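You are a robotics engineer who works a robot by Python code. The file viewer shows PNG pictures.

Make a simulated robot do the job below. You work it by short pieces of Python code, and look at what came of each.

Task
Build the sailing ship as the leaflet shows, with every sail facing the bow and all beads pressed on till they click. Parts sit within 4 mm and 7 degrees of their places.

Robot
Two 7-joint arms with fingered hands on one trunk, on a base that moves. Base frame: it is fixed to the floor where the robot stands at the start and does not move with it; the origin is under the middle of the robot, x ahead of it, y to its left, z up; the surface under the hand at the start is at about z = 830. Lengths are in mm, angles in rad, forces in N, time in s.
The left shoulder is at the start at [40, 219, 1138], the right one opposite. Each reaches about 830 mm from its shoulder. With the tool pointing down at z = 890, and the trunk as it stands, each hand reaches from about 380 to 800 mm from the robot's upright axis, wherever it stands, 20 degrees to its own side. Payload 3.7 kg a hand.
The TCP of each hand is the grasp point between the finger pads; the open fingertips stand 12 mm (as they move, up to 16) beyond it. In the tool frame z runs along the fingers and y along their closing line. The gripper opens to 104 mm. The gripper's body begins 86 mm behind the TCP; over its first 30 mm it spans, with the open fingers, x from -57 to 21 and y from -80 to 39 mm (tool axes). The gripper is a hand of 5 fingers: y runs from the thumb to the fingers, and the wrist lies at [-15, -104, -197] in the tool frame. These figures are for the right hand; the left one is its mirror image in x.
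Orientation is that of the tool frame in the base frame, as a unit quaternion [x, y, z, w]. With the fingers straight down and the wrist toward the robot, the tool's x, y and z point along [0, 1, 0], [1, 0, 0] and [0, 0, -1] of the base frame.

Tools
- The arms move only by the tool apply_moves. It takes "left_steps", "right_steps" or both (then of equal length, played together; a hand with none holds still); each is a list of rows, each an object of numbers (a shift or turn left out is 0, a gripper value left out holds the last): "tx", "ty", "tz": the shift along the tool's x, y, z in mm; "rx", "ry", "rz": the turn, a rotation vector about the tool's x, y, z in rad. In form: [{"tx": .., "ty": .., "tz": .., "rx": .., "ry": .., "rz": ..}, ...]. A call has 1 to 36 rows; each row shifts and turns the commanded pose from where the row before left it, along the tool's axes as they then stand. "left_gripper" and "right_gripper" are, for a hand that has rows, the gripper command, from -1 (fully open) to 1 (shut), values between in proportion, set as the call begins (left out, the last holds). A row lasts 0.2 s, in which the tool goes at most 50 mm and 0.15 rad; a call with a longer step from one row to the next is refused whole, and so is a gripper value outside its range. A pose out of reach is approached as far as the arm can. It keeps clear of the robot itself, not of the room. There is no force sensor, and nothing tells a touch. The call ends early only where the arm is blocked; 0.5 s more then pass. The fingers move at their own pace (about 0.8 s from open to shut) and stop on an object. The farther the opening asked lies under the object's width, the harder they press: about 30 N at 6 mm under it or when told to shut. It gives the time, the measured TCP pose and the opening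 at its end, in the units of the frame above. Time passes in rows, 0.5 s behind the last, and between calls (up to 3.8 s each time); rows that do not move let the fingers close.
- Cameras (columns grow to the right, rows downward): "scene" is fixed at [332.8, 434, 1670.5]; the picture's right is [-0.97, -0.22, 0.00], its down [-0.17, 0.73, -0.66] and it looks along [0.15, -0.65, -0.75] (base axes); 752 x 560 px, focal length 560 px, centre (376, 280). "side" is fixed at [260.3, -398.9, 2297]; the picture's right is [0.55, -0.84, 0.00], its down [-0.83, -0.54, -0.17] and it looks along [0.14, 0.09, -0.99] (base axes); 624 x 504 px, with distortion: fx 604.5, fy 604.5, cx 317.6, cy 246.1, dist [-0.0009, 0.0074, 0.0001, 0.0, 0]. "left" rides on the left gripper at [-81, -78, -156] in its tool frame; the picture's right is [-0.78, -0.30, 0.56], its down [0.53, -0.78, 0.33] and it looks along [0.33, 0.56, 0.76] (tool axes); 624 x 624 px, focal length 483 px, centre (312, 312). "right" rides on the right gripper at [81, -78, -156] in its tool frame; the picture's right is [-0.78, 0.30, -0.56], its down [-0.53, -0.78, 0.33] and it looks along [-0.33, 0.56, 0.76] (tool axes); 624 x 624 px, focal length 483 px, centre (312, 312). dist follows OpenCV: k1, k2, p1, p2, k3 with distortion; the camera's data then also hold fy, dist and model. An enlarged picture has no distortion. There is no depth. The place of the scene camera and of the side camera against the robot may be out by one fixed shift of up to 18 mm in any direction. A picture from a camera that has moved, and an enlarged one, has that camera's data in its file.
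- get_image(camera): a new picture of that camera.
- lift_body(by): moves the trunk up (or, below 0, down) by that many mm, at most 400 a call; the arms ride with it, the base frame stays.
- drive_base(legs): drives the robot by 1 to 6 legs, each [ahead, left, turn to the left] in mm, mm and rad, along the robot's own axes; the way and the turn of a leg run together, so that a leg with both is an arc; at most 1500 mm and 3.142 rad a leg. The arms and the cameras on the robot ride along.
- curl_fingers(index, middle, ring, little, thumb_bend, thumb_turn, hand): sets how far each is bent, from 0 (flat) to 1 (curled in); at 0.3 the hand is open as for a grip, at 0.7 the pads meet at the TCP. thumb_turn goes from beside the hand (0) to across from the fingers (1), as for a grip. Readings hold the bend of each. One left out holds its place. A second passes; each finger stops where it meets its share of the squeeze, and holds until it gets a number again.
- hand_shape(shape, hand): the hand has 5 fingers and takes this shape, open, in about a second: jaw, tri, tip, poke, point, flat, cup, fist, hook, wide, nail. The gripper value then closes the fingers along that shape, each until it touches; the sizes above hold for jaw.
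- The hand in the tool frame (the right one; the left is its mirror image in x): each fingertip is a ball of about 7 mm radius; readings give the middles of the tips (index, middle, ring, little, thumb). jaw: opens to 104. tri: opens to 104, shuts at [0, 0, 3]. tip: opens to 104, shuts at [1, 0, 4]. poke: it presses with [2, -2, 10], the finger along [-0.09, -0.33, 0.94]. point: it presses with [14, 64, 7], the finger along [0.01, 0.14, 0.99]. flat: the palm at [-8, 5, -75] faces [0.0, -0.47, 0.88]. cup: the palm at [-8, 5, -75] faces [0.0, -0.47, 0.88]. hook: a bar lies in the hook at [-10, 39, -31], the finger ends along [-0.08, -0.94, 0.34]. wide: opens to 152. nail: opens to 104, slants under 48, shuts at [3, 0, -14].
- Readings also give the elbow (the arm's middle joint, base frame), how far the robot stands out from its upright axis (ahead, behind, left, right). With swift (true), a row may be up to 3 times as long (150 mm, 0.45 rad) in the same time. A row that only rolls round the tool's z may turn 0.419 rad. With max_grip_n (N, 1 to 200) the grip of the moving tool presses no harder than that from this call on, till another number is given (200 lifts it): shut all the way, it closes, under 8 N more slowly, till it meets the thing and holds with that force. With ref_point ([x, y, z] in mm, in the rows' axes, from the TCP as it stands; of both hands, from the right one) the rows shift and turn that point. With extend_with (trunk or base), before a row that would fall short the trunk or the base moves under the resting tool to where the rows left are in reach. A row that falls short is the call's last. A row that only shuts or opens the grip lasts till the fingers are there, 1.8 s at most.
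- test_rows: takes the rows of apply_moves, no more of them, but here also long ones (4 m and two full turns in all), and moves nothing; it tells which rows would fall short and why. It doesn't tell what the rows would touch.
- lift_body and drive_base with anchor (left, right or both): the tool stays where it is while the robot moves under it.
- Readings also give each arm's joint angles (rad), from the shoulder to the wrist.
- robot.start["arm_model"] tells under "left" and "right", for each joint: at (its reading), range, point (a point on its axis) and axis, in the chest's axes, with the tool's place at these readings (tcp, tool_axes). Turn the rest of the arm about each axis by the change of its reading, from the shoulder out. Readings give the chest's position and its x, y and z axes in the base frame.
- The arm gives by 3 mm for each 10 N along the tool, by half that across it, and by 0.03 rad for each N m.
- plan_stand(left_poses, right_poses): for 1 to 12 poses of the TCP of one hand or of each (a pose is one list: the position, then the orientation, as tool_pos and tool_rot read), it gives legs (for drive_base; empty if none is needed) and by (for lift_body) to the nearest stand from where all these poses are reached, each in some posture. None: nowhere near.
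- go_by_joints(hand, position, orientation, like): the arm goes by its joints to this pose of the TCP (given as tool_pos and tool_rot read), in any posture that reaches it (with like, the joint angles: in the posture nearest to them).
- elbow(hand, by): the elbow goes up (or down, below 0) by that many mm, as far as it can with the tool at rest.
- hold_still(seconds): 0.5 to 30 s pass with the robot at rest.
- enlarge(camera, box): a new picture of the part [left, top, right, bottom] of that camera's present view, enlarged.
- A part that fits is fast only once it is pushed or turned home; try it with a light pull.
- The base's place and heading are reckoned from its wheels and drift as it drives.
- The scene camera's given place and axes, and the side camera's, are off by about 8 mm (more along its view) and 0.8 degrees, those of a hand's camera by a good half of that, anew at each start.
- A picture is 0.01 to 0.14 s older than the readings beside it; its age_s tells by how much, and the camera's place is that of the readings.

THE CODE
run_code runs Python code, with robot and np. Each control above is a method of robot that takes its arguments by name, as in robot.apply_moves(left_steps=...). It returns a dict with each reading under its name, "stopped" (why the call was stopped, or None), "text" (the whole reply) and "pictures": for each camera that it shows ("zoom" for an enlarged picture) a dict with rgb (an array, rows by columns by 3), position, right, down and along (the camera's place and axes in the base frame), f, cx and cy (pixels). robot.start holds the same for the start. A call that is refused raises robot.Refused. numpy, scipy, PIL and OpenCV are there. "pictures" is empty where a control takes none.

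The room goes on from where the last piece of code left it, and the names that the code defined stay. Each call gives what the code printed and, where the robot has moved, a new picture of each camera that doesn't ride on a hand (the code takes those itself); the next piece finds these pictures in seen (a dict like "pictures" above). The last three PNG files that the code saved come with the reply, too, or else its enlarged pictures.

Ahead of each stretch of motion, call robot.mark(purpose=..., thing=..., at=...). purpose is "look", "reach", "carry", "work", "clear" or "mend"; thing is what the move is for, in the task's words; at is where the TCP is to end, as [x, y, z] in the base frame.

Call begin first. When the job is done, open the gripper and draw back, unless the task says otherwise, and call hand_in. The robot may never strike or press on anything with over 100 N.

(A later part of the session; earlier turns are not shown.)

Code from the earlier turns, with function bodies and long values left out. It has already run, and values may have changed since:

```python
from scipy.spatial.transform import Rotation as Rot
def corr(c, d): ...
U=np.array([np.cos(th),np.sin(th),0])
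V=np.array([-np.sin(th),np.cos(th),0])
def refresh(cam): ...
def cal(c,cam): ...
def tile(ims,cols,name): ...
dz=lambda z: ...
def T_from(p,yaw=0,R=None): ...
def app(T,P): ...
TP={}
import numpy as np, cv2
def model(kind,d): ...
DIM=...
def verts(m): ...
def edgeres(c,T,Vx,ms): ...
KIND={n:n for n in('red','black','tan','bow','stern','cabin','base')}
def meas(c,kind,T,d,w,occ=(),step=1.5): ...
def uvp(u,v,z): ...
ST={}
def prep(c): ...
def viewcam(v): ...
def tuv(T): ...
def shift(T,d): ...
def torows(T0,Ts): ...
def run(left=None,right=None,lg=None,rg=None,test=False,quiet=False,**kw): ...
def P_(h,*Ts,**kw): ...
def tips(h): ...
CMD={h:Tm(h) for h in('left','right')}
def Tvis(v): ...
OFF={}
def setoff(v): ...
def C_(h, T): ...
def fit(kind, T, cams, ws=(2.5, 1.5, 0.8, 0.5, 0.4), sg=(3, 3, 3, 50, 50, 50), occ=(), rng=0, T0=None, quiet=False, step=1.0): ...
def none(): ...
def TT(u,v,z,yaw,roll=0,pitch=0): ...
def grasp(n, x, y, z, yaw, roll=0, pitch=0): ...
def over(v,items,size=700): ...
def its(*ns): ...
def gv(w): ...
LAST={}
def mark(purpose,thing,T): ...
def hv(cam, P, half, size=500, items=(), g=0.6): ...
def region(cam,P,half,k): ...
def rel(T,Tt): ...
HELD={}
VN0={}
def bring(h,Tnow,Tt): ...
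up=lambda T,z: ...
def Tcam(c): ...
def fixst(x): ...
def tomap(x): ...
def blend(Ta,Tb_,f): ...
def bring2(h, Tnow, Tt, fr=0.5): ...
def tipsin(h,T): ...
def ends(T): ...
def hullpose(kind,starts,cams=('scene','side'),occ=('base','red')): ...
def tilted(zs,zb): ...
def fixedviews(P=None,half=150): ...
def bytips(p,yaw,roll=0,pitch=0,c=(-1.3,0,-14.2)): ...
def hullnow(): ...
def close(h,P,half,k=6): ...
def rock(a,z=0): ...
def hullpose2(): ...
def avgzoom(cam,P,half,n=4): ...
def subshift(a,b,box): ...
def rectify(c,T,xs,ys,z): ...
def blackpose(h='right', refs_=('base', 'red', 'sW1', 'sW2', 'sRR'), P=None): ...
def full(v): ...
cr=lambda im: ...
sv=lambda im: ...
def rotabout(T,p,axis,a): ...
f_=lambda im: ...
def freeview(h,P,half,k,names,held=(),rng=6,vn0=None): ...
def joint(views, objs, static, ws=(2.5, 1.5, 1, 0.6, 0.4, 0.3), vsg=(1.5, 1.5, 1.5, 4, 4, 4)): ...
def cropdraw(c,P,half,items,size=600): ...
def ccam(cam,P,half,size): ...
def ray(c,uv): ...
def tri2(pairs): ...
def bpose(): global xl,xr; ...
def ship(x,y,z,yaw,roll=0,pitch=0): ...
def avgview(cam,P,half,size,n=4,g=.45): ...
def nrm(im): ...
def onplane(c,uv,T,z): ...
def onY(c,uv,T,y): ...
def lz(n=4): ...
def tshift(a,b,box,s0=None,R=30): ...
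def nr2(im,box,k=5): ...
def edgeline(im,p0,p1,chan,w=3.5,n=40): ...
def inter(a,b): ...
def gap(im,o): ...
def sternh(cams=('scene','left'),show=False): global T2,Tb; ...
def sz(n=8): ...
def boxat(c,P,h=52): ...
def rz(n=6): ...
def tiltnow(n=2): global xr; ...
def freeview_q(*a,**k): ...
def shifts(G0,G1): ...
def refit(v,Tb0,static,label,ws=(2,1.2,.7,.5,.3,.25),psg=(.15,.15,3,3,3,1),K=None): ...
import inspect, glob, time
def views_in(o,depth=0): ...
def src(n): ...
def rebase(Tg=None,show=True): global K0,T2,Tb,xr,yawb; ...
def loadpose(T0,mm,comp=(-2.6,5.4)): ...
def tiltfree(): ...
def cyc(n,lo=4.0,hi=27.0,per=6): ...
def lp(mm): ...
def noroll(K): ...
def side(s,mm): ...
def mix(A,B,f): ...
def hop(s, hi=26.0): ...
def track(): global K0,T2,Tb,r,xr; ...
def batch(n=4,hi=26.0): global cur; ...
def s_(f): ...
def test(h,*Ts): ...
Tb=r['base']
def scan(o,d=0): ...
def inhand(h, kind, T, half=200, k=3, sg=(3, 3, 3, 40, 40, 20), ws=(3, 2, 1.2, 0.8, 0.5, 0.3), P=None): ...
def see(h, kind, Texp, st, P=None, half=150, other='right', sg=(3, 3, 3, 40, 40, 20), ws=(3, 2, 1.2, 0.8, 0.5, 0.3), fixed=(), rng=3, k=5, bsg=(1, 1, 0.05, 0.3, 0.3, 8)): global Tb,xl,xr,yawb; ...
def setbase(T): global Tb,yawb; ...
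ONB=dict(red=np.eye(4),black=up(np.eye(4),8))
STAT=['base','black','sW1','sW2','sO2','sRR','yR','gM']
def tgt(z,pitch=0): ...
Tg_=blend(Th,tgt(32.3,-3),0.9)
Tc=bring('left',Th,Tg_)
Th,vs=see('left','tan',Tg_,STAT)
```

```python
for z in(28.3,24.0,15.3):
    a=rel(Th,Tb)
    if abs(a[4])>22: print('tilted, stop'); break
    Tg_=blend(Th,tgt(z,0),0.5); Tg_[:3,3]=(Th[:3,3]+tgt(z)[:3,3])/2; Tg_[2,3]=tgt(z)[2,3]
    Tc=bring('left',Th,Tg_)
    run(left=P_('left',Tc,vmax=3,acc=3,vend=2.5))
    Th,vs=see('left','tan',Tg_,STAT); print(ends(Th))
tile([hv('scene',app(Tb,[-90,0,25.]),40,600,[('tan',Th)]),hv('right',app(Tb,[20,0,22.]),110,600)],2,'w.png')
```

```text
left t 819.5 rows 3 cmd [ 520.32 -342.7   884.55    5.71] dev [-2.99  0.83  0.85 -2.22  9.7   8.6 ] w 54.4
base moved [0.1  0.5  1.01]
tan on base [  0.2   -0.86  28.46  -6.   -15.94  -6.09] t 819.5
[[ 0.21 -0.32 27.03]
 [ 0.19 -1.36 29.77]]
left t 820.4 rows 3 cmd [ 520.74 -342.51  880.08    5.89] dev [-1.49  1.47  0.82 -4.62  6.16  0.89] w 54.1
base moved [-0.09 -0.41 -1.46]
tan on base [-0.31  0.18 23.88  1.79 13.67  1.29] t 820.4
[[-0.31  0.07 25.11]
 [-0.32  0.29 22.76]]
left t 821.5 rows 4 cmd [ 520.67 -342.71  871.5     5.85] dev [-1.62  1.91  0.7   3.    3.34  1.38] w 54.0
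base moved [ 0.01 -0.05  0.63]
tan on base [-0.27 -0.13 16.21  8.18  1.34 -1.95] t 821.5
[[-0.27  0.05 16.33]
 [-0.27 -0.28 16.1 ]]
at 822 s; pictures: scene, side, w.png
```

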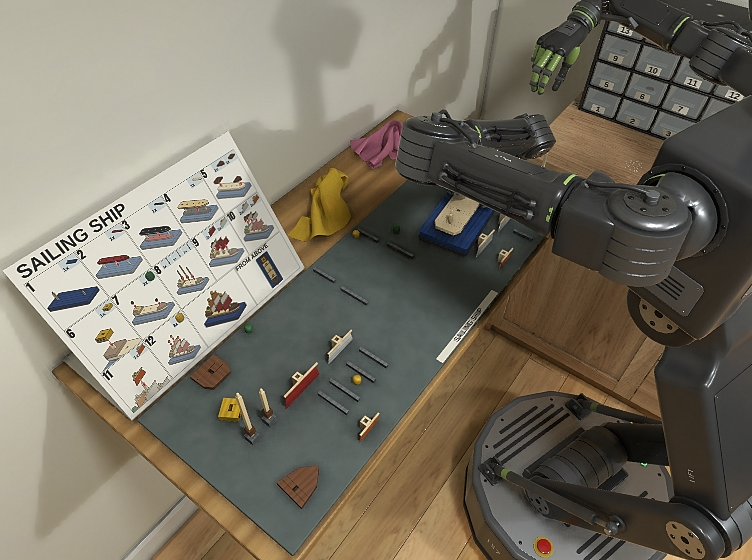

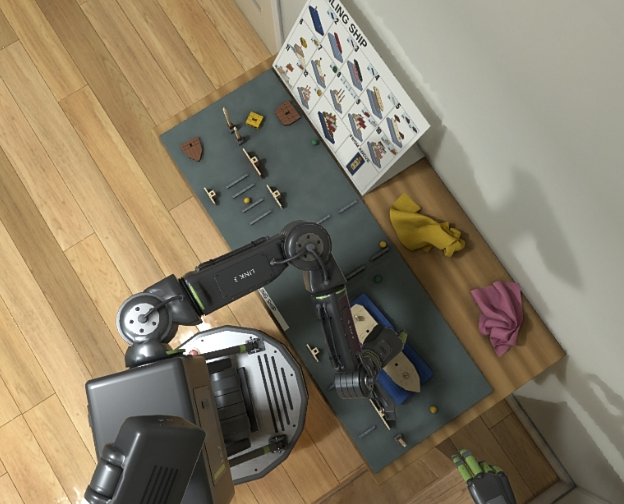

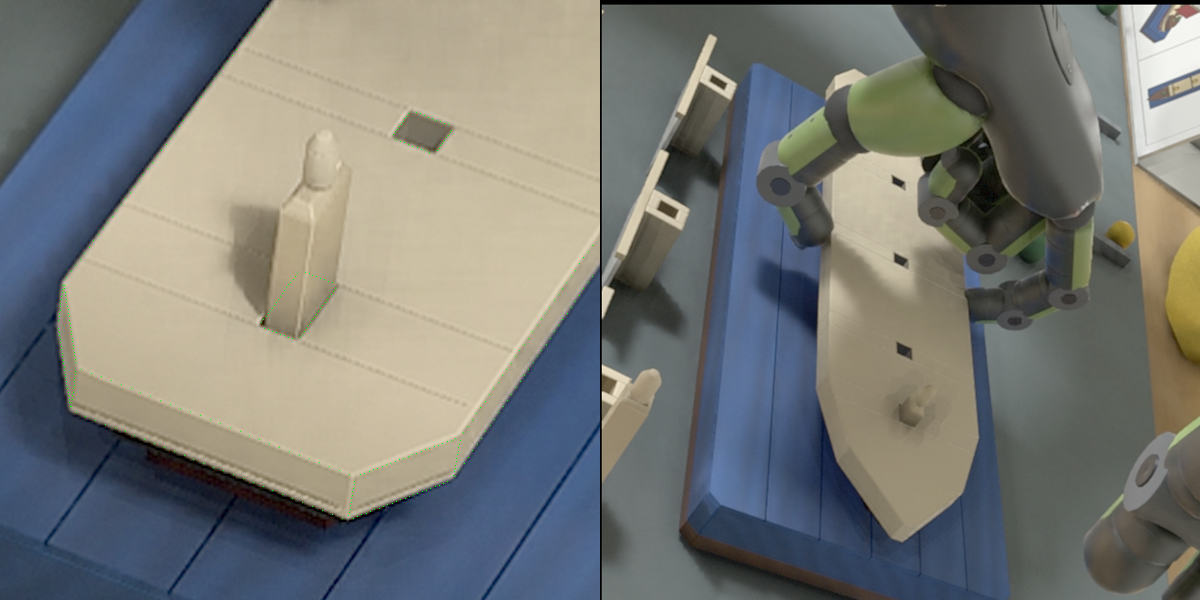

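```python
ONB['tan']=np.linalg.inv(Tb)@Th; ONB['tan']=T_from([-0.27,-0.13,16],-0.002); setbase(Tb)
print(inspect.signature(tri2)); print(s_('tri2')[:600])
for k in['bow','stern','cabin','bead','mastM','mastZ','mastF','socket','sailR','sailW','sailO']:
    Vx=verts(model(k,DIM)); print(k,Vx.min(0).round(1),Vx.max(0).round(1))
cS=corr(cal(refresh('scene'),'scene'),VN0['scene']); cD=corr(cal(refresh('side'),'side'),VN0['side'])
def ray(c,uv):
    d=np.array(c['along'])+(uv[0]-c['cx'])/c['f']*np.array(c['right'])+(uv[1]-c['cy'])/c['f']*np.array(c['down']); return np.array(c['position']),d/np.linalg.norm(d)
def onz(c,uv,z): o,d=ray(c,uv); return o+d*(z-o[2])/d[2]
def tri_(*cu):
    A=np.zeros((3,3));b=np.zeros(3)
    for c,uv in cu: o,d=ray(c,uv); M=np.eye(3)-np.outer(d,d); A+=M;b+=M@o
    return np.linalg.solve(A,b)
f3=lambda p:np.round([p@U,p@V,p[2]],1)
print('bottom R',f3(tri_((cS,(304,268)),(cD,(362,193)))),'bottom L',f3(tri_((cS,(133,420)),(cD,(273,68)))),'top R',f3(tri_((cS,(228,130)),(cD,(430,127)))))
tile([hv('scene',uvp(620,270,850),150,900,its('stern','cabin','gL','mA','mB','sRL')),hv('side',uvp(560,270,850),190,900,its('stern','cabin','gL','bow'))],2,'w.png')
```

```text
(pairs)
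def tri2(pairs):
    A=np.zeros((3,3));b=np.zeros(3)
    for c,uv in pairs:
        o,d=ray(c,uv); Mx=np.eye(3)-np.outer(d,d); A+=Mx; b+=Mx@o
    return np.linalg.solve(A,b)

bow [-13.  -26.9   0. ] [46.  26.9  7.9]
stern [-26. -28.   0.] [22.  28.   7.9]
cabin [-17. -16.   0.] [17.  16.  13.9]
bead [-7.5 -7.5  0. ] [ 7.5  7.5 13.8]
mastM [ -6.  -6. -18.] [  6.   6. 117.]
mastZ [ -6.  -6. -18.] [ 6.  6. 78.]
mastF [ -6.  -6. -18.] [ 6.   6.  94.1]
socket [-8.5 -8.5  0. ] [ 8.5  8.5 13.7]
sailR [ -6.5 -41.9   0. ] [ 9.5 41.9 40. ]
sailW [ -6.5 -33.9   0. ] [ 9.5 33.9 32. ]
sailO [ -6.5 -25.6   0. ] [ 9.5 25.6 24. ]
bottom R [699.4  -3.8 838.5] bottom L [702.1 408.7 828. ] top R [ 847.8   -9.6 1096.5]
at 822 s; pictures: w.png
```

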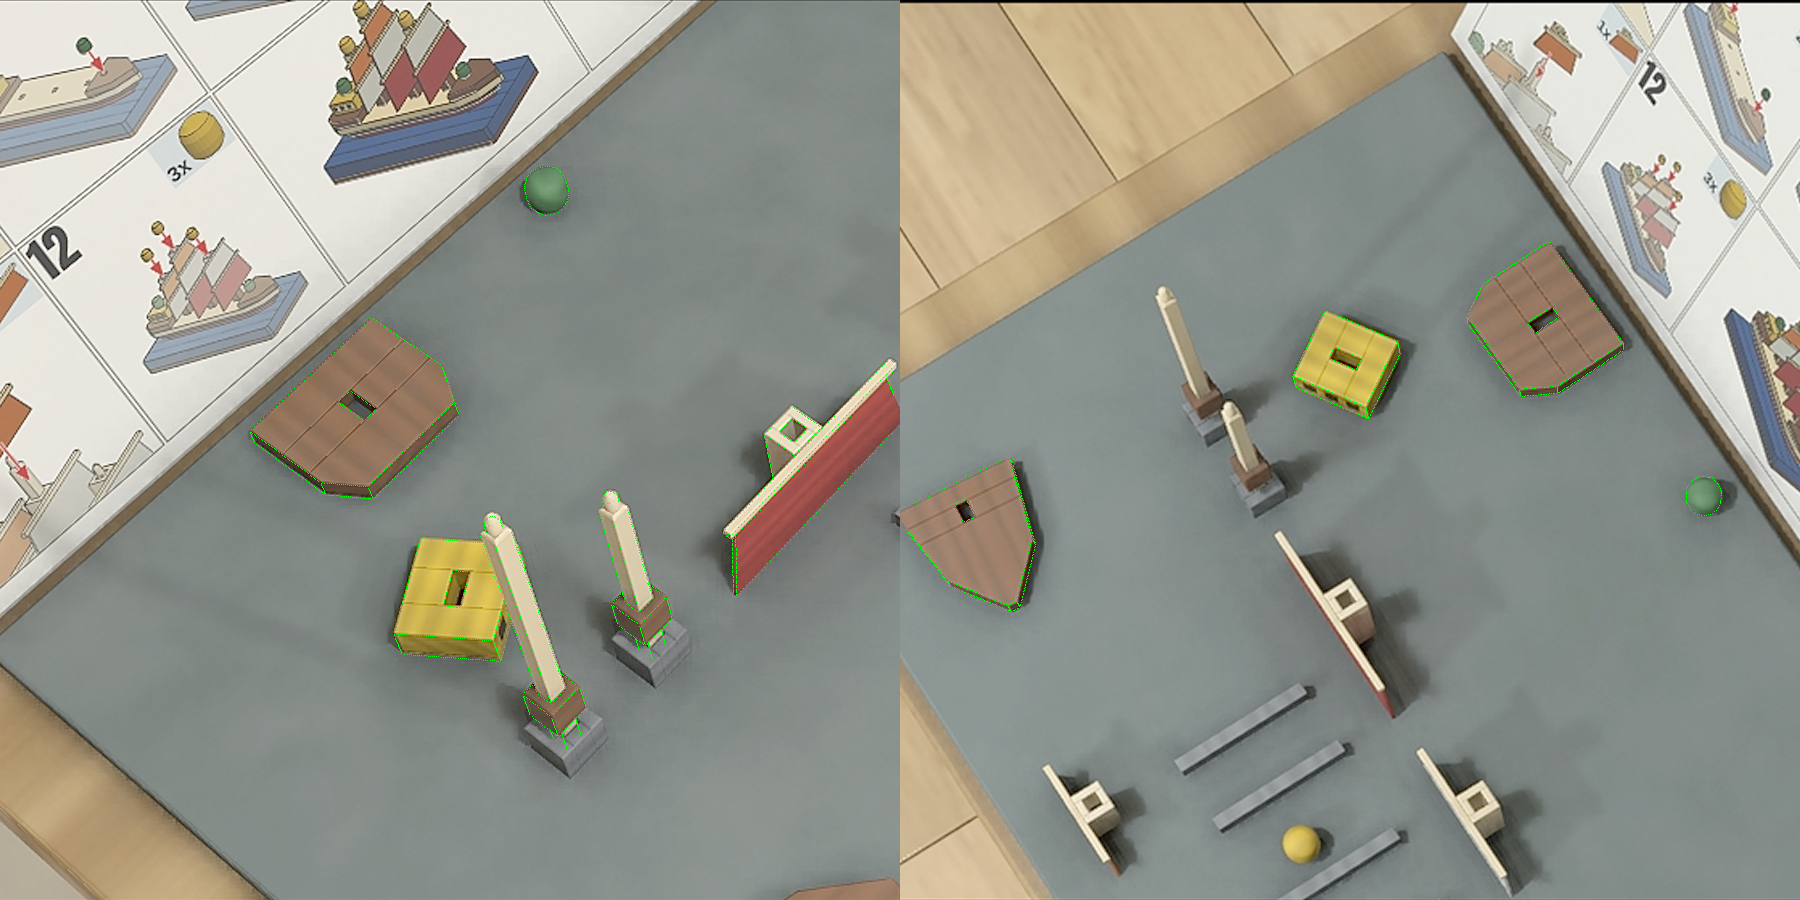

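```python
import ast
def libdef(name):
    for i in range(12,0,-1):
        s=open(f'/workdir/lib{i}.py').read()
        for nd in ast.parse(s).body:
            if isinstance(nd,ast.FunctionDef) and nd.name==name: return ast.get_source_segment(s,nd)
d_=libdef('ray'); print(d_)
if d_: exec(d_,globals())
print(libdef('model')[:2500])
ims=[]
for n in('stern','bow'):
    P=app(TP[n],[0,0,4.]); vs=fixedviews(P,50); 
    for x in vs: x['TP']={}
    for t in(7,8,9,10,11,12):
        DIM['t']=t; T=fit(n,TP[n],[viewcam(x) for x in vs],ws=(2,1.2,.8),sg=(3,3,.3,2,2,50),quiet=True); Vx=verts(model(n,DIM))
        rs=[edgeres(viewcam(x),T,Vx,meas(prep(viewcam(x)),n,T,DIM,1.2)) for x in vs]; print(n,t,[round(float(np.mean(np.minimum(np.abs(q),1))),3) for q in rs],rel(T,TP[n])[:3])
    DIM['t']=8.0
    ims.append(hv('scene',P,38,700,its(n)))
tile(ims,2,'w.png')
```

```text
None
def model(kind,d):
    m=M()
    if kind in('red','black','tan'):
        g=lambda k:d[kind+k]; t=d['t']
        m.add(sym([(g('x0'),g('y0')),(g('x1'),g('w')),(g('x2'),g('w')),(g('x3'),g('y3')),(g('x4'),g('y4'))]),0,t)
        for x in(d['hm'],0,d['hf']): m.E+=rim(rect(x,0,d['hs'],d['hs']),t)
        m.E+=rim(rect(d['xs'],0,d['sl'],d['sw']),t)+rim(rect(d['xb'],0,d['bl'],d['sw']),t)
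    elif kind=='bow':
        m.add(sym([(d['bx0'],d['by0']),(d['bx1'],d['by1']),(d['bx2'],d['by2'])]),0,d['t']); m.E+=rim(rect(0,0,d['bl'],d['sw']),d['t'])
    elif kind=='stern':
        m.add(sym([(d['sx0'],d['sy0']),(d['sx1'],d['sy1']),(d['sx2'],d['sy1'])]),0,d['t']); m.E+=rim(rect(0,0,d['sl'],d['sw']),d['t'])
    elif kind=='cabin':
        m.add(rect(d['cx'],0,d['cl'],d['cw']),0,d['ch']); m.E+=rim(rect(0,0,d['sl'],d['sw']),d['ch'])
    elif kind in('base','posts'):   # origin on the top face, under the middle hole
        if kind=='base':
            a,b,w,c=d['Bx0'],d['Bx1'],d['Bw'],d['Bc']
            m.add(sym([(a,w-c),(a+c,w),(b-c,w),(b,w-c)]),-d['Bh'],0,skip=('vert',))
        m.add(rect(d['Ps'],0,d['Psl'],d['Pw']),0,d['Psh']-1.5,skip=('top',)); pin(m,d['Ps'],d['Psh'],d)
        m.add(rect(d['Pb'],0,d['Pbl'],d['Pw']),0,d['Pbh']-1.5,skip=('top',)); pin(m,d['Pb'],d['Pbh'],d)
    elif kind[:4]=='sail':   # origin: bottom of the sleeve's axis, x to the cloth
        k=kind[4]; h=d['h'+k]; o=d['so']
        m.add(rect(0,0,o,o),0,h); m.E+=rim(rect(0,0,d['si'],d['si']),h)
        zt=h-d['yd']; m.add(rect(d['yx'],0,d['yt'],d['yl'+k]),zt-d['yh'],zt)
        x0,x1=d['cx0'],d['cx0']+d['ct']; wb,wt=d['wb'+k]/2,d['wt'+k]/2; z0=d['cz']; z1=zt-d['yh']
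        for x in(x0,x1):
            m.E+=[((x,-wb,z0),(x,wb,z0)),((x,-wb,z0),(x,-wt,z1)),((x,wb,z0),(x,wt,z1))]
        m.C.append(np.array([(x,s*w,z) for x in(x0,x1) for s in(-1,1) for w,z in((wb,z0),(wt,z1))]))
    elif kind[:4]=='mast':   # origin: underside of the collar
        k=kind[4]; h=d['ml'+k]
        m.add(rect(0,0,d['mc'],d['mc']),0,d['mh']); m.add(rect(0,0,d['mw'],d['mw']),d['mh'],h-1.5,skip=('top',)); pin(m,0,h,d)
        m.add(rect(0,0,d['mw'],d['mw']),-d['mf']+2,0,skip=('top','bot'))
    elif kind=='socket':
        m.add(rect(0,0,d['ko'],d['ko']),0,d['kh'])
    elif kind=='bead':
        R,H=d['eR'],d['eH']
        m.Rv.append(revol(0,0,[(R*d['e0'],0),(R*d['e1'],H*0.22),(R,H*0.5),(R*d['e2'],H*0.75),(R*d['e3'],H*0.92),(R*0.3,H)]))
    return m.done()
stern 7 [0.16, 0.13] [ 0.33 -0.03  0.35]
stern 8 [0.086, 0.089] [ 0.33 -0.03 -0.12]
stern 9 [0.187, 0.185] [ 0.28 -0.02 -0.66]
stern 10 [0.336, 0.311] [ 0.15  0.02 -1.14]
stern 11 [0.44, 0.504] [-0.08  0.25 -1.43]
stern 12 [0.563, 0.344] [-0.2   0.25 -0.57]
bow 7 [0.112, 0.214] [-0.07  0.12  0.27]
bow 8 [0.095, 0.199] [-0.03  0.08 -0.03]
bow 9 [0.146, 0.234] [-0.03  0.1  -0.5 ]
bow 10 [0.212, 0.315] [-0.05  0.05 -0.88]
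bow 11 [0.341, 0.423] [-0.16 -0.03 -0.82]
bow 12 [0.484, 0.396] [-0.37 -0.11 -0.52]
at 822 s; pictures: w.png
```

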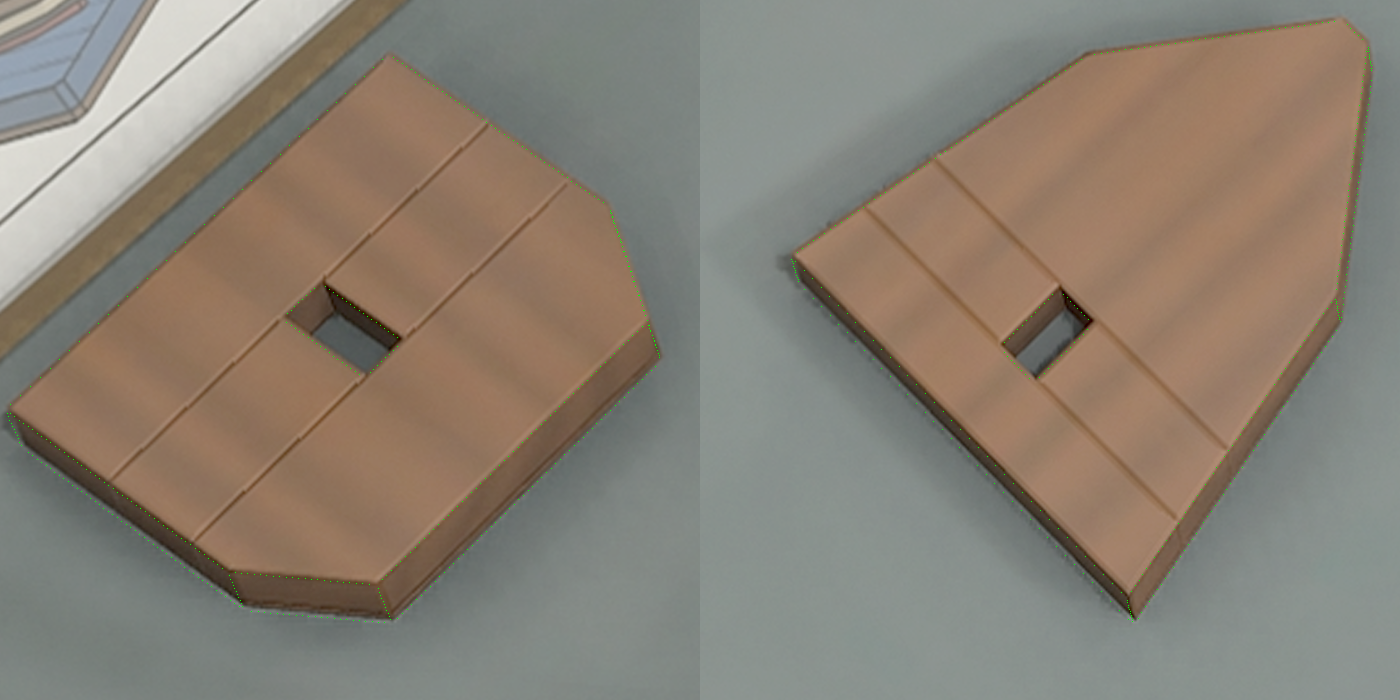

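```python
for n in range(0,60):
    s=src(n)
    if s and 'def ray(' in s:
        for nd in ast.parse(s).body:
            if isinstance(nd,ast.FunctionDef) and nd.name=='ray': exec(ast.get_source_segment(s,nd),globals()); print('ray restored from',n)
TgB=grasp('bow',11,0,830,90); print(tuv(TgB))
Tsb=ship(93,0,50,90); print(tuv(Tsb))
test('left',shift(CMD['left'],dz(90)),TT(470,0,960,0),shift(TgB,dz(90)),TgB,shift(TgB,dz(110)),TT(470,0,960,0),Tsb,ship(93,0,18,90))
TgS=TT(645,275,845,1.2)
test('left',shift(CMD['left'],dz(90)),Tsb,TT(600,0,960,0),shift(TgS,dz(90)),TgS,shift(TgS,dz(110)),TT(600,0,960,-40),ship(-92,0,70,0),ship(-92,0,20,0))
print(ST["left joints allow a turn about the tool's z of"]); none()
```

```text
ray restored from 2
[409.42 328.05 830.    -5.92]
[ 532.28 -434.39  911.16    6.72]
left hand would fall short: row 2, 3, 6, 7 (row 2: joint 4 at its end (1 is at the shoulder); short by 107.0 mm and 0.035 rad; another posture of the arm reaches the last pose; with extend_with the robot looks for a place from which the rows are in reach)
left 
every row is in reach
left 
[1.396, -1.396]
at 822 s; pictures: scene, side, n.png
```

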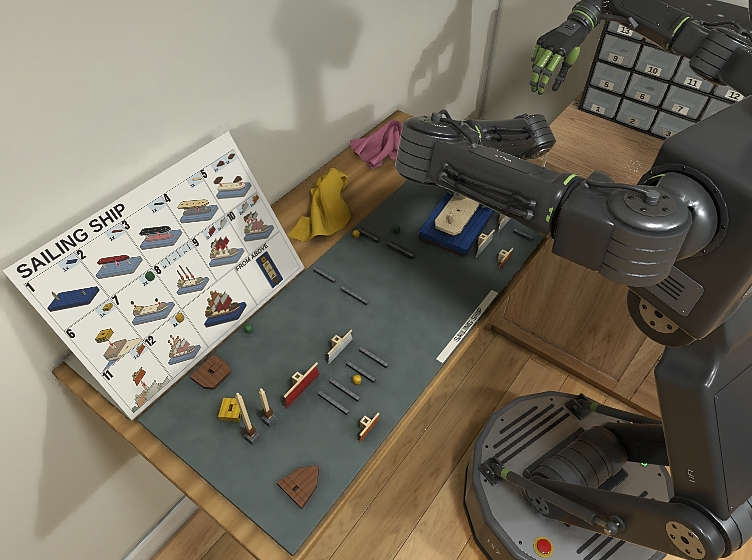

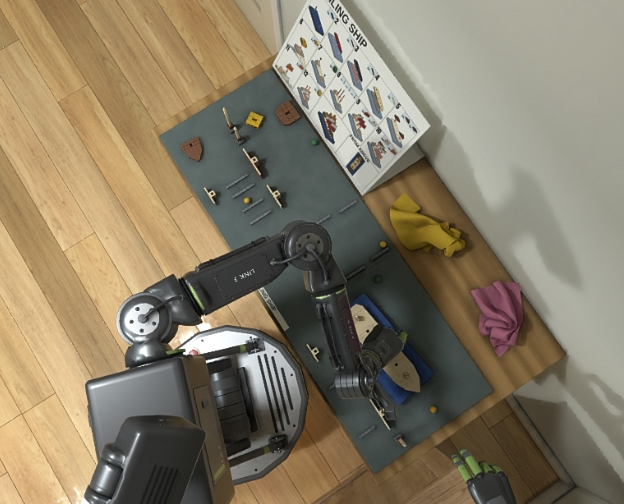

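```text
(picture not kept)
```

```python
def handpts(h,T,w=50):
    # rough outer points of the hand (tool frame, left hand; mirrored for right), each with a radius
    yi=w/2+8; s=1 if h=='left' else -1
    P=[(0,yi,-5,11),(0,-yi,-5,11),(-3,yi+20,-20,12),(-5,yi+22,-45,13),(-8,25,-85,16),(0,-yi-18,-30,13),(0,-50,-65,20),(5,-45,-100,32),
       (9,25,-29,11),(26,25,-31,11),(43,20,-42,11),(9,-2,-41,11),(26,-4,-43,11),(40,-6,-50,11),(15,20,-85,18),(40,15,-90,18),(20,-15,-105,36),(15,-60,-145,45),(15,-104,-197,58),(-81,-78,-156,34),(-50,-85,-165,28)]
    P=np.array(P,float); P[:,0]*=s; return app(T,P[:,:3]),P[:,3]
def obst(skip=()):
    out={}
    for n,T in TP.items():
        if n in skip: continue
        Vx=verts(model(KIND[n],DIM)); lo,hi=Vx.min(0),Vx.max(0)
        if KIND[n]=='base':
            out['base']=(T,lo,np.r_[hi[:2],0]); out['postS']=(T,np.array([-96,-2.5,0]),np.array([-84,2.5,54.4])); out['postB']=(T,np.array([78,-2.5,0]),np.array([86,2.5,40.2]))
        else: out[n]=(T,lo,hi)
    return out
def clear(h,seq,w=50,skip=(),extra=None,n=3):
    O=obst(skip); best={}
    for i,T in enumerate(seq):
        P,R=handpts(h,T,w)
        if extra is not None: P=np.vstack([P,app(T,np.array(extra)[:,:3])]); R=np.r_[R,np.array(extra)[:,3]]
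        ds={}
        for k,(To,lo,hi) in O.items():
            q=app(np.linalg.inv(To),P); ds[k]=np.linalg.norm(np.maximum(np.maximum(lo-q,q-hi),0),axis=1)-R
        d=((701+0.572*(P[:,2]-837))-P@U)*0.868; dv=np.maximum(-8-P@V,0); ds['leaflet']=np.where(dv>0,np.hypot(np.maximum(d,0),dv),d)-R
        for k,d in ds.items():
            j=int(np.argmin(d))
            if k not in best or d[j]<best[k][0]: best[k]=(round(float(d[j]),1),i,j)
    print('clear',sorted([(v,k) for k,v in best.items()])[:n])
def fly(h,*Ts,**kw):
    k=dict(vmax=46,wmax=0.14,acc=13,vend=8,rnd=35); k.update(kw); return P_(h,*[C_(h,T) for T in Ts],**k)
def tst(h,seq):
    t=robot.test_rows(**{h+'_steps':torows(CMD[h],list(seq[:36]))})['text']; print(len(seq),t[:330].split('fingertips')[0])
T0_=Tvis(LAST['left'])
seq=fly('left',shift(T0_,dz(80)),TT(600,-130,985,-5),TT(600,60,1000,-10),TT(520,230,1015,-10),shift(TgB,dz(175)),shift(TgB,dz(24)))
tst('left',seq); clear('left',seq[3:],n=5); none()
```

```text
26 every row is in reach
left 
clear [((2.5, 22, 1), 'bow'), ((37.4, 22, 3), 'mA'), ((42.0, 22, 2), 'kmA'), ((42.9, 1, 1), 'postS'), ((45.1, 21, 3), 'mB')]
at 822 s; pictures: scene, side, n.png
```

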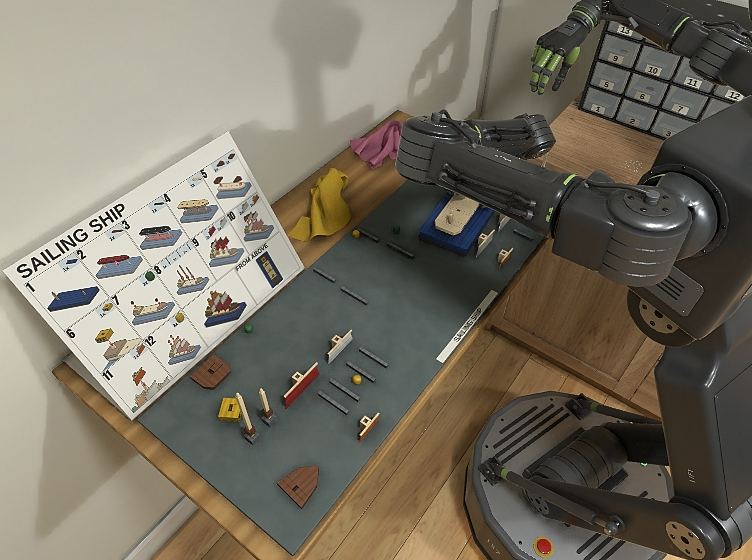

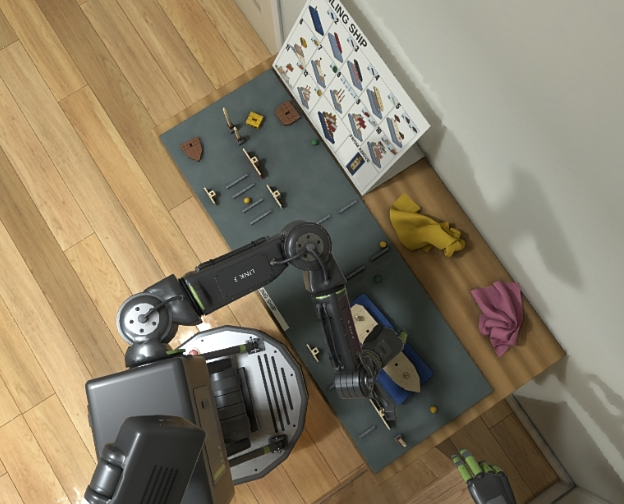

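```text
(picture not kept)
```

```python
HELD.pop('left',None)
mark('clear','tan deck',shift(CMD['left'],dz(45)))
run(left=[CMD['left']],lg=gv(62)); print(tips('left')[[0,4]])
run(left=[shift(CMD['left'],dz(z)) for z in(8,22,36)])
mark('reach','brown bow piece',TgB)
run(left=fly('left',shift(T0_,dz(85)),TT(600,-130,985,-5),TT(600,60,1000,-10),TT(520,230,1015,-10),shift(TgB,dz(175)),shift(TgB,dz(27))),lg=gv(50))
print(tips('left')[[0,4]])
def locate(h,n,names,P=None,half=170,rng=8,k=3,sg=(2,2,.2,1,1,40),show=True):
    # align the hand's picture on the mapped parts, then refit the part wanted
    P=TP[n][:3,3] if P is None else P
    x=freeview(h,P,half,k,names,rng=rng); LAST[h]=x; setoff(x)
    T=fit(KIND[n],TP[n],[viewcam(x)],ws=(1.5,.8,.5,.3),sg=sg,occ=[(KIND[m],TP[m]) for m in names if m!=n],quiet=True); print(n,'shift',rel(T,TP[n])[[0,1,2,5]]); TP[n]=T
    print('tool',tuv(Tvis(x)),'tips in',n,tipsin(h,T)[[0,4]].round(1).tolist())
    if show: tile([over(x,its(*names),800)],1,'w.png')
    return x
x=locate('left','bow',['bow','mA','mB','kmA','kmB','sRL','sOL','yL','cabin','sWL'],half=200)
```

```text
left t 822.8 rows 1 cmd [ 520.67 -342.71  871.5     5.85] dev [-2.33  1.28  1.5   2.28  6.07  1.51] w 62.9
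[[ -0.2  38.   -3.2]
 [  0.4 -38.8  -3.1]]
left t 823.9 rows 3 cmd [ 520.67 -342.71  907.5     5.85] dev [-1.22  0.23  2.5  -1.46  3.43  5.83] w 62.6
left t 830.1 rows 25 cmd [409.33 326.52 855.58  -6.28] dev [-9.12 -0.05  0.82 -2.41  3.45  3.46] w 51.5
[[ -0.9  32.  -10.4]
 [  0.4 -33.1 -11.3]]
  left vn [-0.9  -0.13  1.53 -2.45  1.07 -2.28] n 1094 mad 0.056
bow shift [ 0.07 -0.02  0.06 -0.36]
tool [402.1  327.01 856.92  -5.88] tips in bow [[13.6, 24.9, 30.0], [12.3, -40.2, 30.9]]
at 830 s; pictures: scene, side, w.png
```

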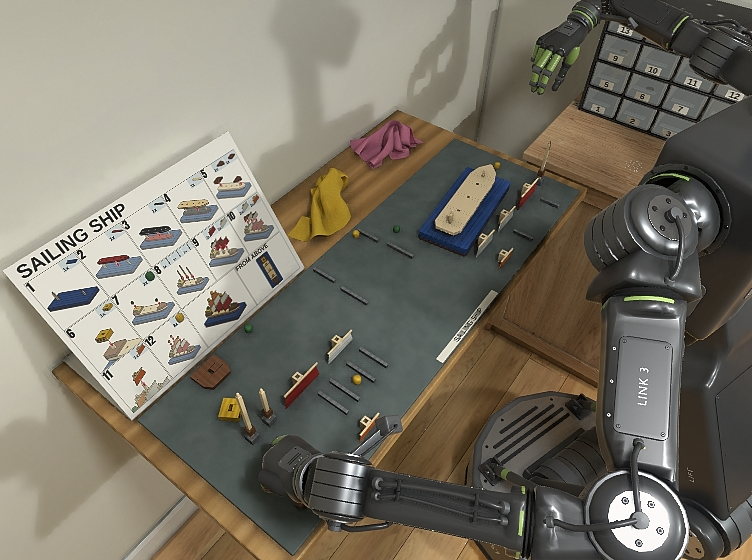

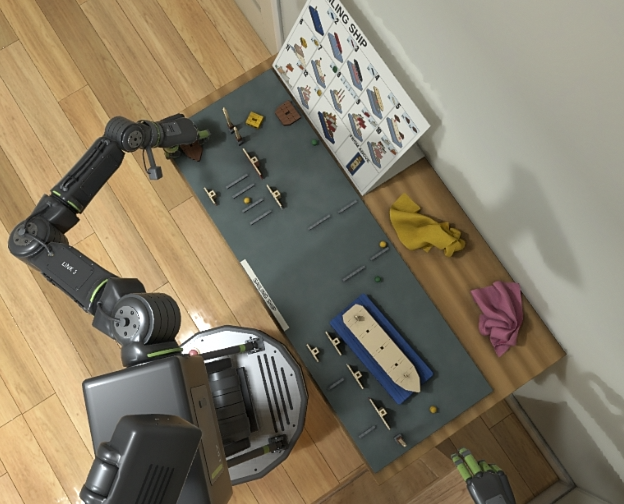

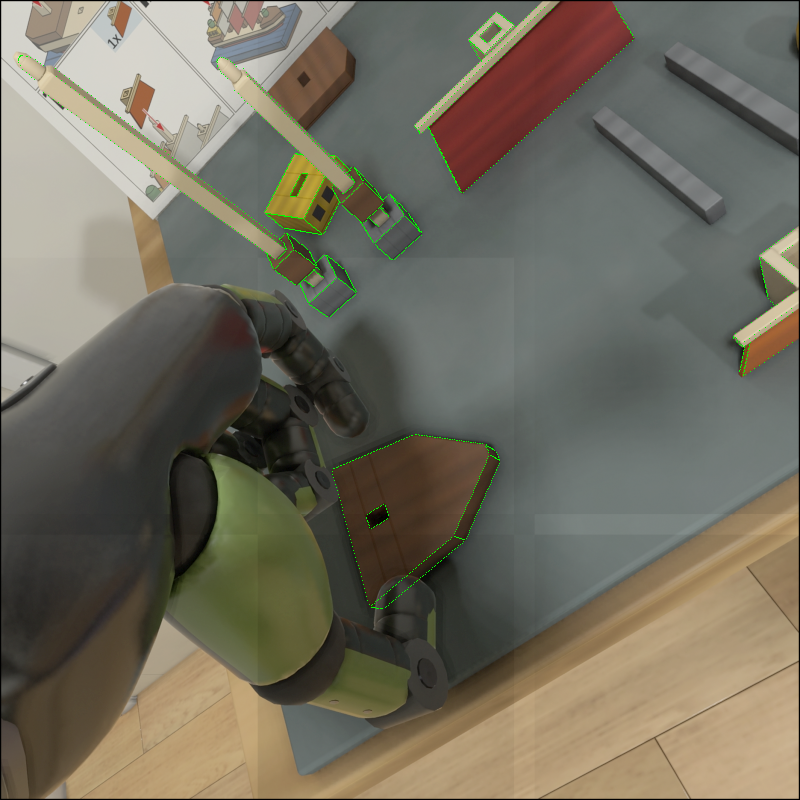

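```python
def aimtips(h,T,p,yawfix=None):
    # command that brings the middle between index and thumb tips to point p of the frame T
    e=tipsin(h,T)[[0,4]].mean(0); return shift(CMD[h],T[:3,:3]@(np.array(p,float)-e))
Tg=aimtips('left',TP['bow'],[11,0,19])
mark('reach','brown bow piece',shift(Tg,dz(-14)))
run(left=P_('left',Tg,vmax=7,acc=5,vend=3))
x=locate('left','bow',['bow','mA','mB','kmA','kmB','sRL','sOL','cabin'],half=200,rng=3,show=False)
e=tipsin('left',TP['bow'])[[0,4]].mean(0)
if abs(e[1])<2.5:
    Tg=aimtips('left',TP['bow'],[11,0,5.3])
    run(left=P_('left',Tg,vmax=6,acc=5,vend=2.5)); print(tips('left')[[0,4]])
    x=locate('left','bow',['bow','mA','mB','kmA','kmB','sRL','sOL','cabin'],half=200,rng=3)
```

```text
left t 831.1 rows 4 cmd [417.18 327.67 844.17  -6.28] dev [-8.6   1.12  1.03 -4.02  4.64  3.45] w 51.5
  left vn [-0.71 -0.34 -0.13 -3.44  2.65 -0.73] n 999 mad 0.057
bow shift [ 0.04 -0.05  0.06  0.9 ]
tool [409.63 328.39 845.44  -5.86] tips in bow [[11.4, 32.3, 18.4], [10.1, -32.8, 19.4]]
left t 832.2 rows 4 cmd [417.46 327.4  830.59  -6.28] dev [-6.97 -0.73  3.81 -1.99  0.66  3.46] w 50.7
[[ -0.5  32.2 -11.8]
 [  0.5 -33.2 -13.4]]
  left vn [ 0.78  0.49 -0.22 -2.96  0.91 -2.57] n 925 mad 0.062
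bow shift [ 0.04 -0.03  0.05  0.02]
tool [410.46 327.35 834.42  -5.84] tips in bow [[11.9, 33.4, 8.8], [11.0, -32.0, 10.3]]
at 832 s; pictures: scene, side, w.png
```

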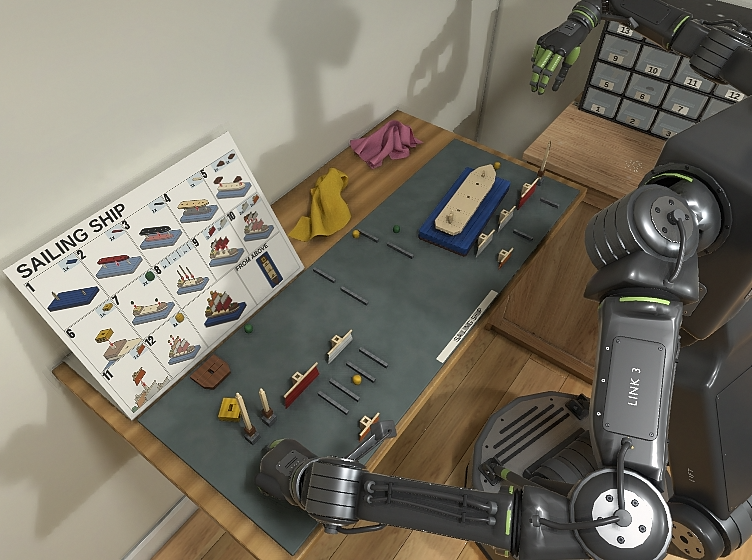

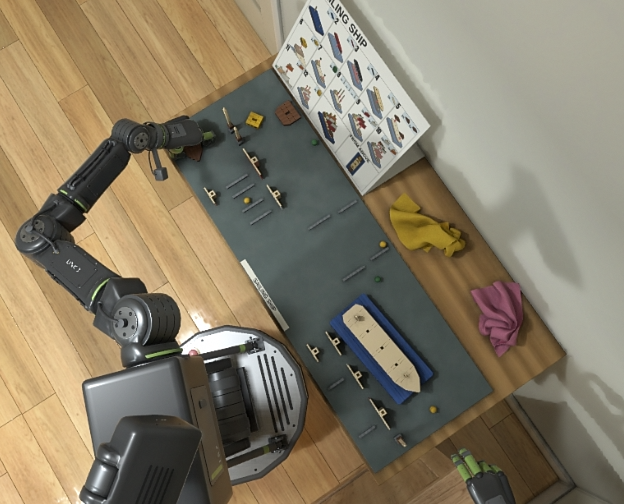

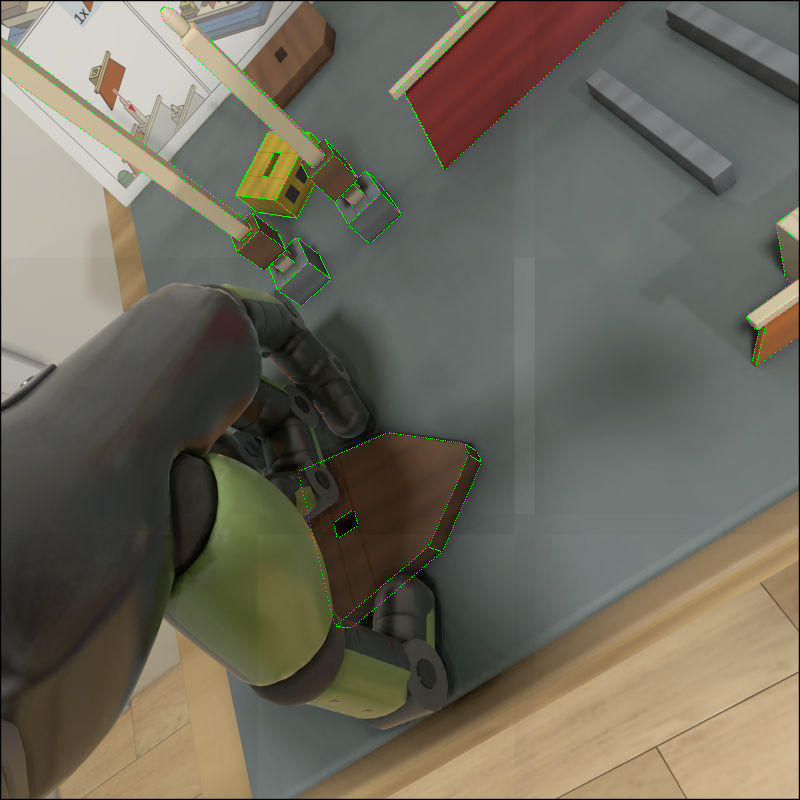

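```python
run(left=[shift(CMD['left'],dz(-1.5)),shift(CMD['left'],dz(-1.5))],lg=1,max_grip_n=6); print(tips('left')[[0,4]])
mark('carry','brown bow piece',ship(93,0,20,90))
T0_=Tvis(LAST['left'])
run(left=[shift(CMD['left'],dz(z)) for z in(5,12,20,25)]); print(tips('left')[[0,4]])
Tp=TP.pop('bow'); HELD['left']=np.linalg.inv(shift(T0_,dz(-2.5)))@Tp
x,Tn=inhand('left','bow',up(Tp,20),half=70,k=5)
tile([over(x,[('bow',Tn)],700),hv('scene',Tn[:3,3],60,700,[('bow',Tn)])],2,'w.png')
```

```text
left t 833.1 rows 2 cmd [417.46 327.4  829.09  -6.28] dev [-7.39 -0.26  2.51 -1.99  0.66  3.46] w 41.7
[[ -1.3  27.4 -14.2]
 [ -1.  -29.7 -15.3]]
left t 834.2 rows 4 cmd [417.46 327.4  854.09  -6.28] dev [-8.32  0.87  1.41 -2.41  3.45  3.46] w 41.3
[[ -2.7  28.5 -14.2]
 [ -1.  -27.5 -15. ]]
fit bow d [-0.11  2.54  0.41  6.29  4.07 -3.06] sd [ 0.46  0.78  1.32 18.71 16.89  8.35] n [91] mad [0.018]
held [11.55  1.36 -5.97] tips in part [[14.1, 27.2, 8.2], [12.6, -28.8, 9.2]]
at 834 s; pictures: scene, side, w.png
```

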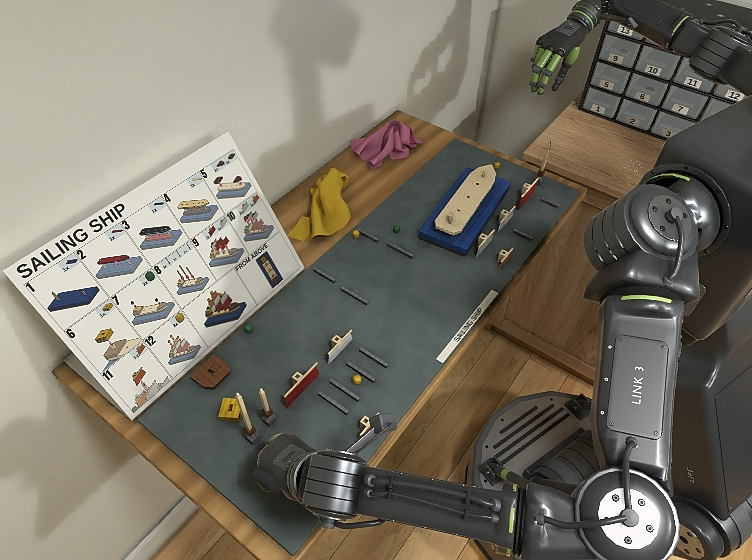

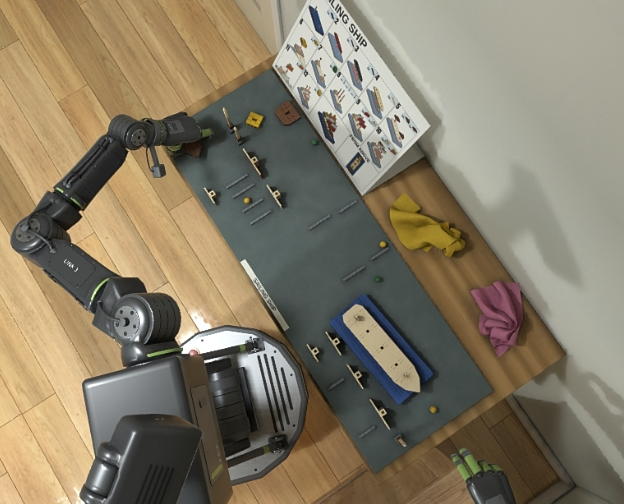

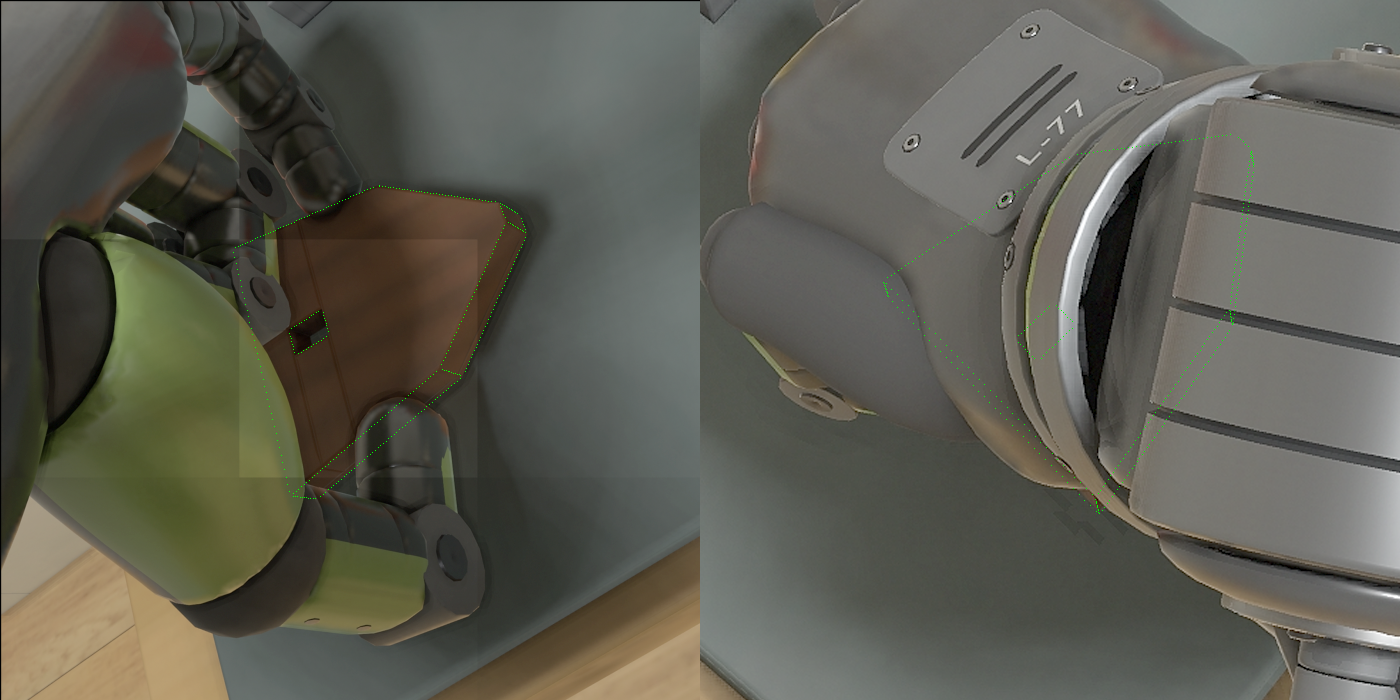

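```python
OFFS={'left':[(TT(521,-342,873,6.2),TT(520.9,-343.5,871.6,5.84)),(TT(590.6,60.45,868.04,-7.36),TT(594.19,58.42,868.35,-7.94)),(TT(409.63,328.39,845.44,-5.86),TT(417.18,327.67,844.17,-6.28)),
      (TT(493.5,-266.2,897.4,-82.8),TT(493.31,-268.56,896.39,-83.37))],'right':[]}
def remember(h): OFFS[h].append((OFF[h][0].copy(),OFF[h][1].copy()))
def C2(h,T):
    # command for the true pose T, from the offsets seen near it
    L=OFFS[h] or [OFF[h]]; wr=np.array([15*(1 if h=='left' else -1),-104,-197.])
    d=np.array([np.linalg.norm(app(Tv,wr)-app(T,wr))+np.linalg.norm(Tv[:3,3]-T[:3,3]) for Tv,Tc in L]); w=1/(d+25)**3; w/=w.sum()
    dp=sum(k*(Tc[:3,3]-Tv[:3,3]) for k,(Tv,Tc) in zip(w,L)); dr=sum(k*Rot.from_matrix(Tc[:3,:3]@Tv[:3,:3].T).as_rotvec() for k,(Tv,Tc) in zip(w,L))
    return T_from(T[:3,3]+dp,R=Rot.from_rotvec(dr).as_matrix()@T[:3,:3])
def fly(h,*Ts,**kw):
    k=dict(vmax=46,wmax=0.14,acc=13,vend=8,rnd=35); k.update(kw); return P_(h,*[C2(h,T) for T in Ts],**k)
def onship(x,z,yaw=0): return Tb@T_from([x,0,z],np.radians(yaw))
def toolfor(h,T): return T@np.linalg.inv(HELD[h])
Tt=onship(82,49); Tw=toolfor('left',Tt); print(tuv(Tw),Tw[:3,2])
seq=fly('left',shift(TgB,dz(175)),TT(520,230,1015,-10),TT(600,60,1000,-10),TT(600,-130,985,-5),shift(Tw,dz(45)),Tw,vmax=44,acc=10,vend=6)
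tst('left',seq); clear('left',seq,w=45)
mark('carry','brown bow piece',shift(Tw,dz(-25)))
run(left=seq)
STAT=['base','black','tan','sW1','sW2','sO2','sRR','yR','gM']
Pb_=app(Tb,[70,0,35.])
Th,vs=see('left','bow',Tt,STAT,P=Pb_,half=130); remember('left'); print(rel(Th,Tt))
tile([over(v_,[('bow',Th),('base',Tb)],800) for v_ in vs],2,'w.png')
```

```text
[ 531.02 -435.13  904.26    6.94] [-0.01 -0.   -1.  ]
30 every row is in reach
left 
clear [((11.6, 29, 0), 'tan'), ((17.7, 29, 0), 'postB'), ((20.0, 29, 0), 'black')]
left t 841.2 rows 30 cmd [ 530.96 -436.71  902.91    6.56] dev [-1.18 -0.5  -0.11 -1.68  4.89  6.26] w 40.5
base moved [-0.16 -0.06 -0.04]
bow on base [84.    0.13 47.44 -1.    0.17  9.7 ] t 841.2
[ 1.85  0.06 -1.58 -0.95  0.24  9.66]
at 841 s; pictures: scene, side, w.png
```

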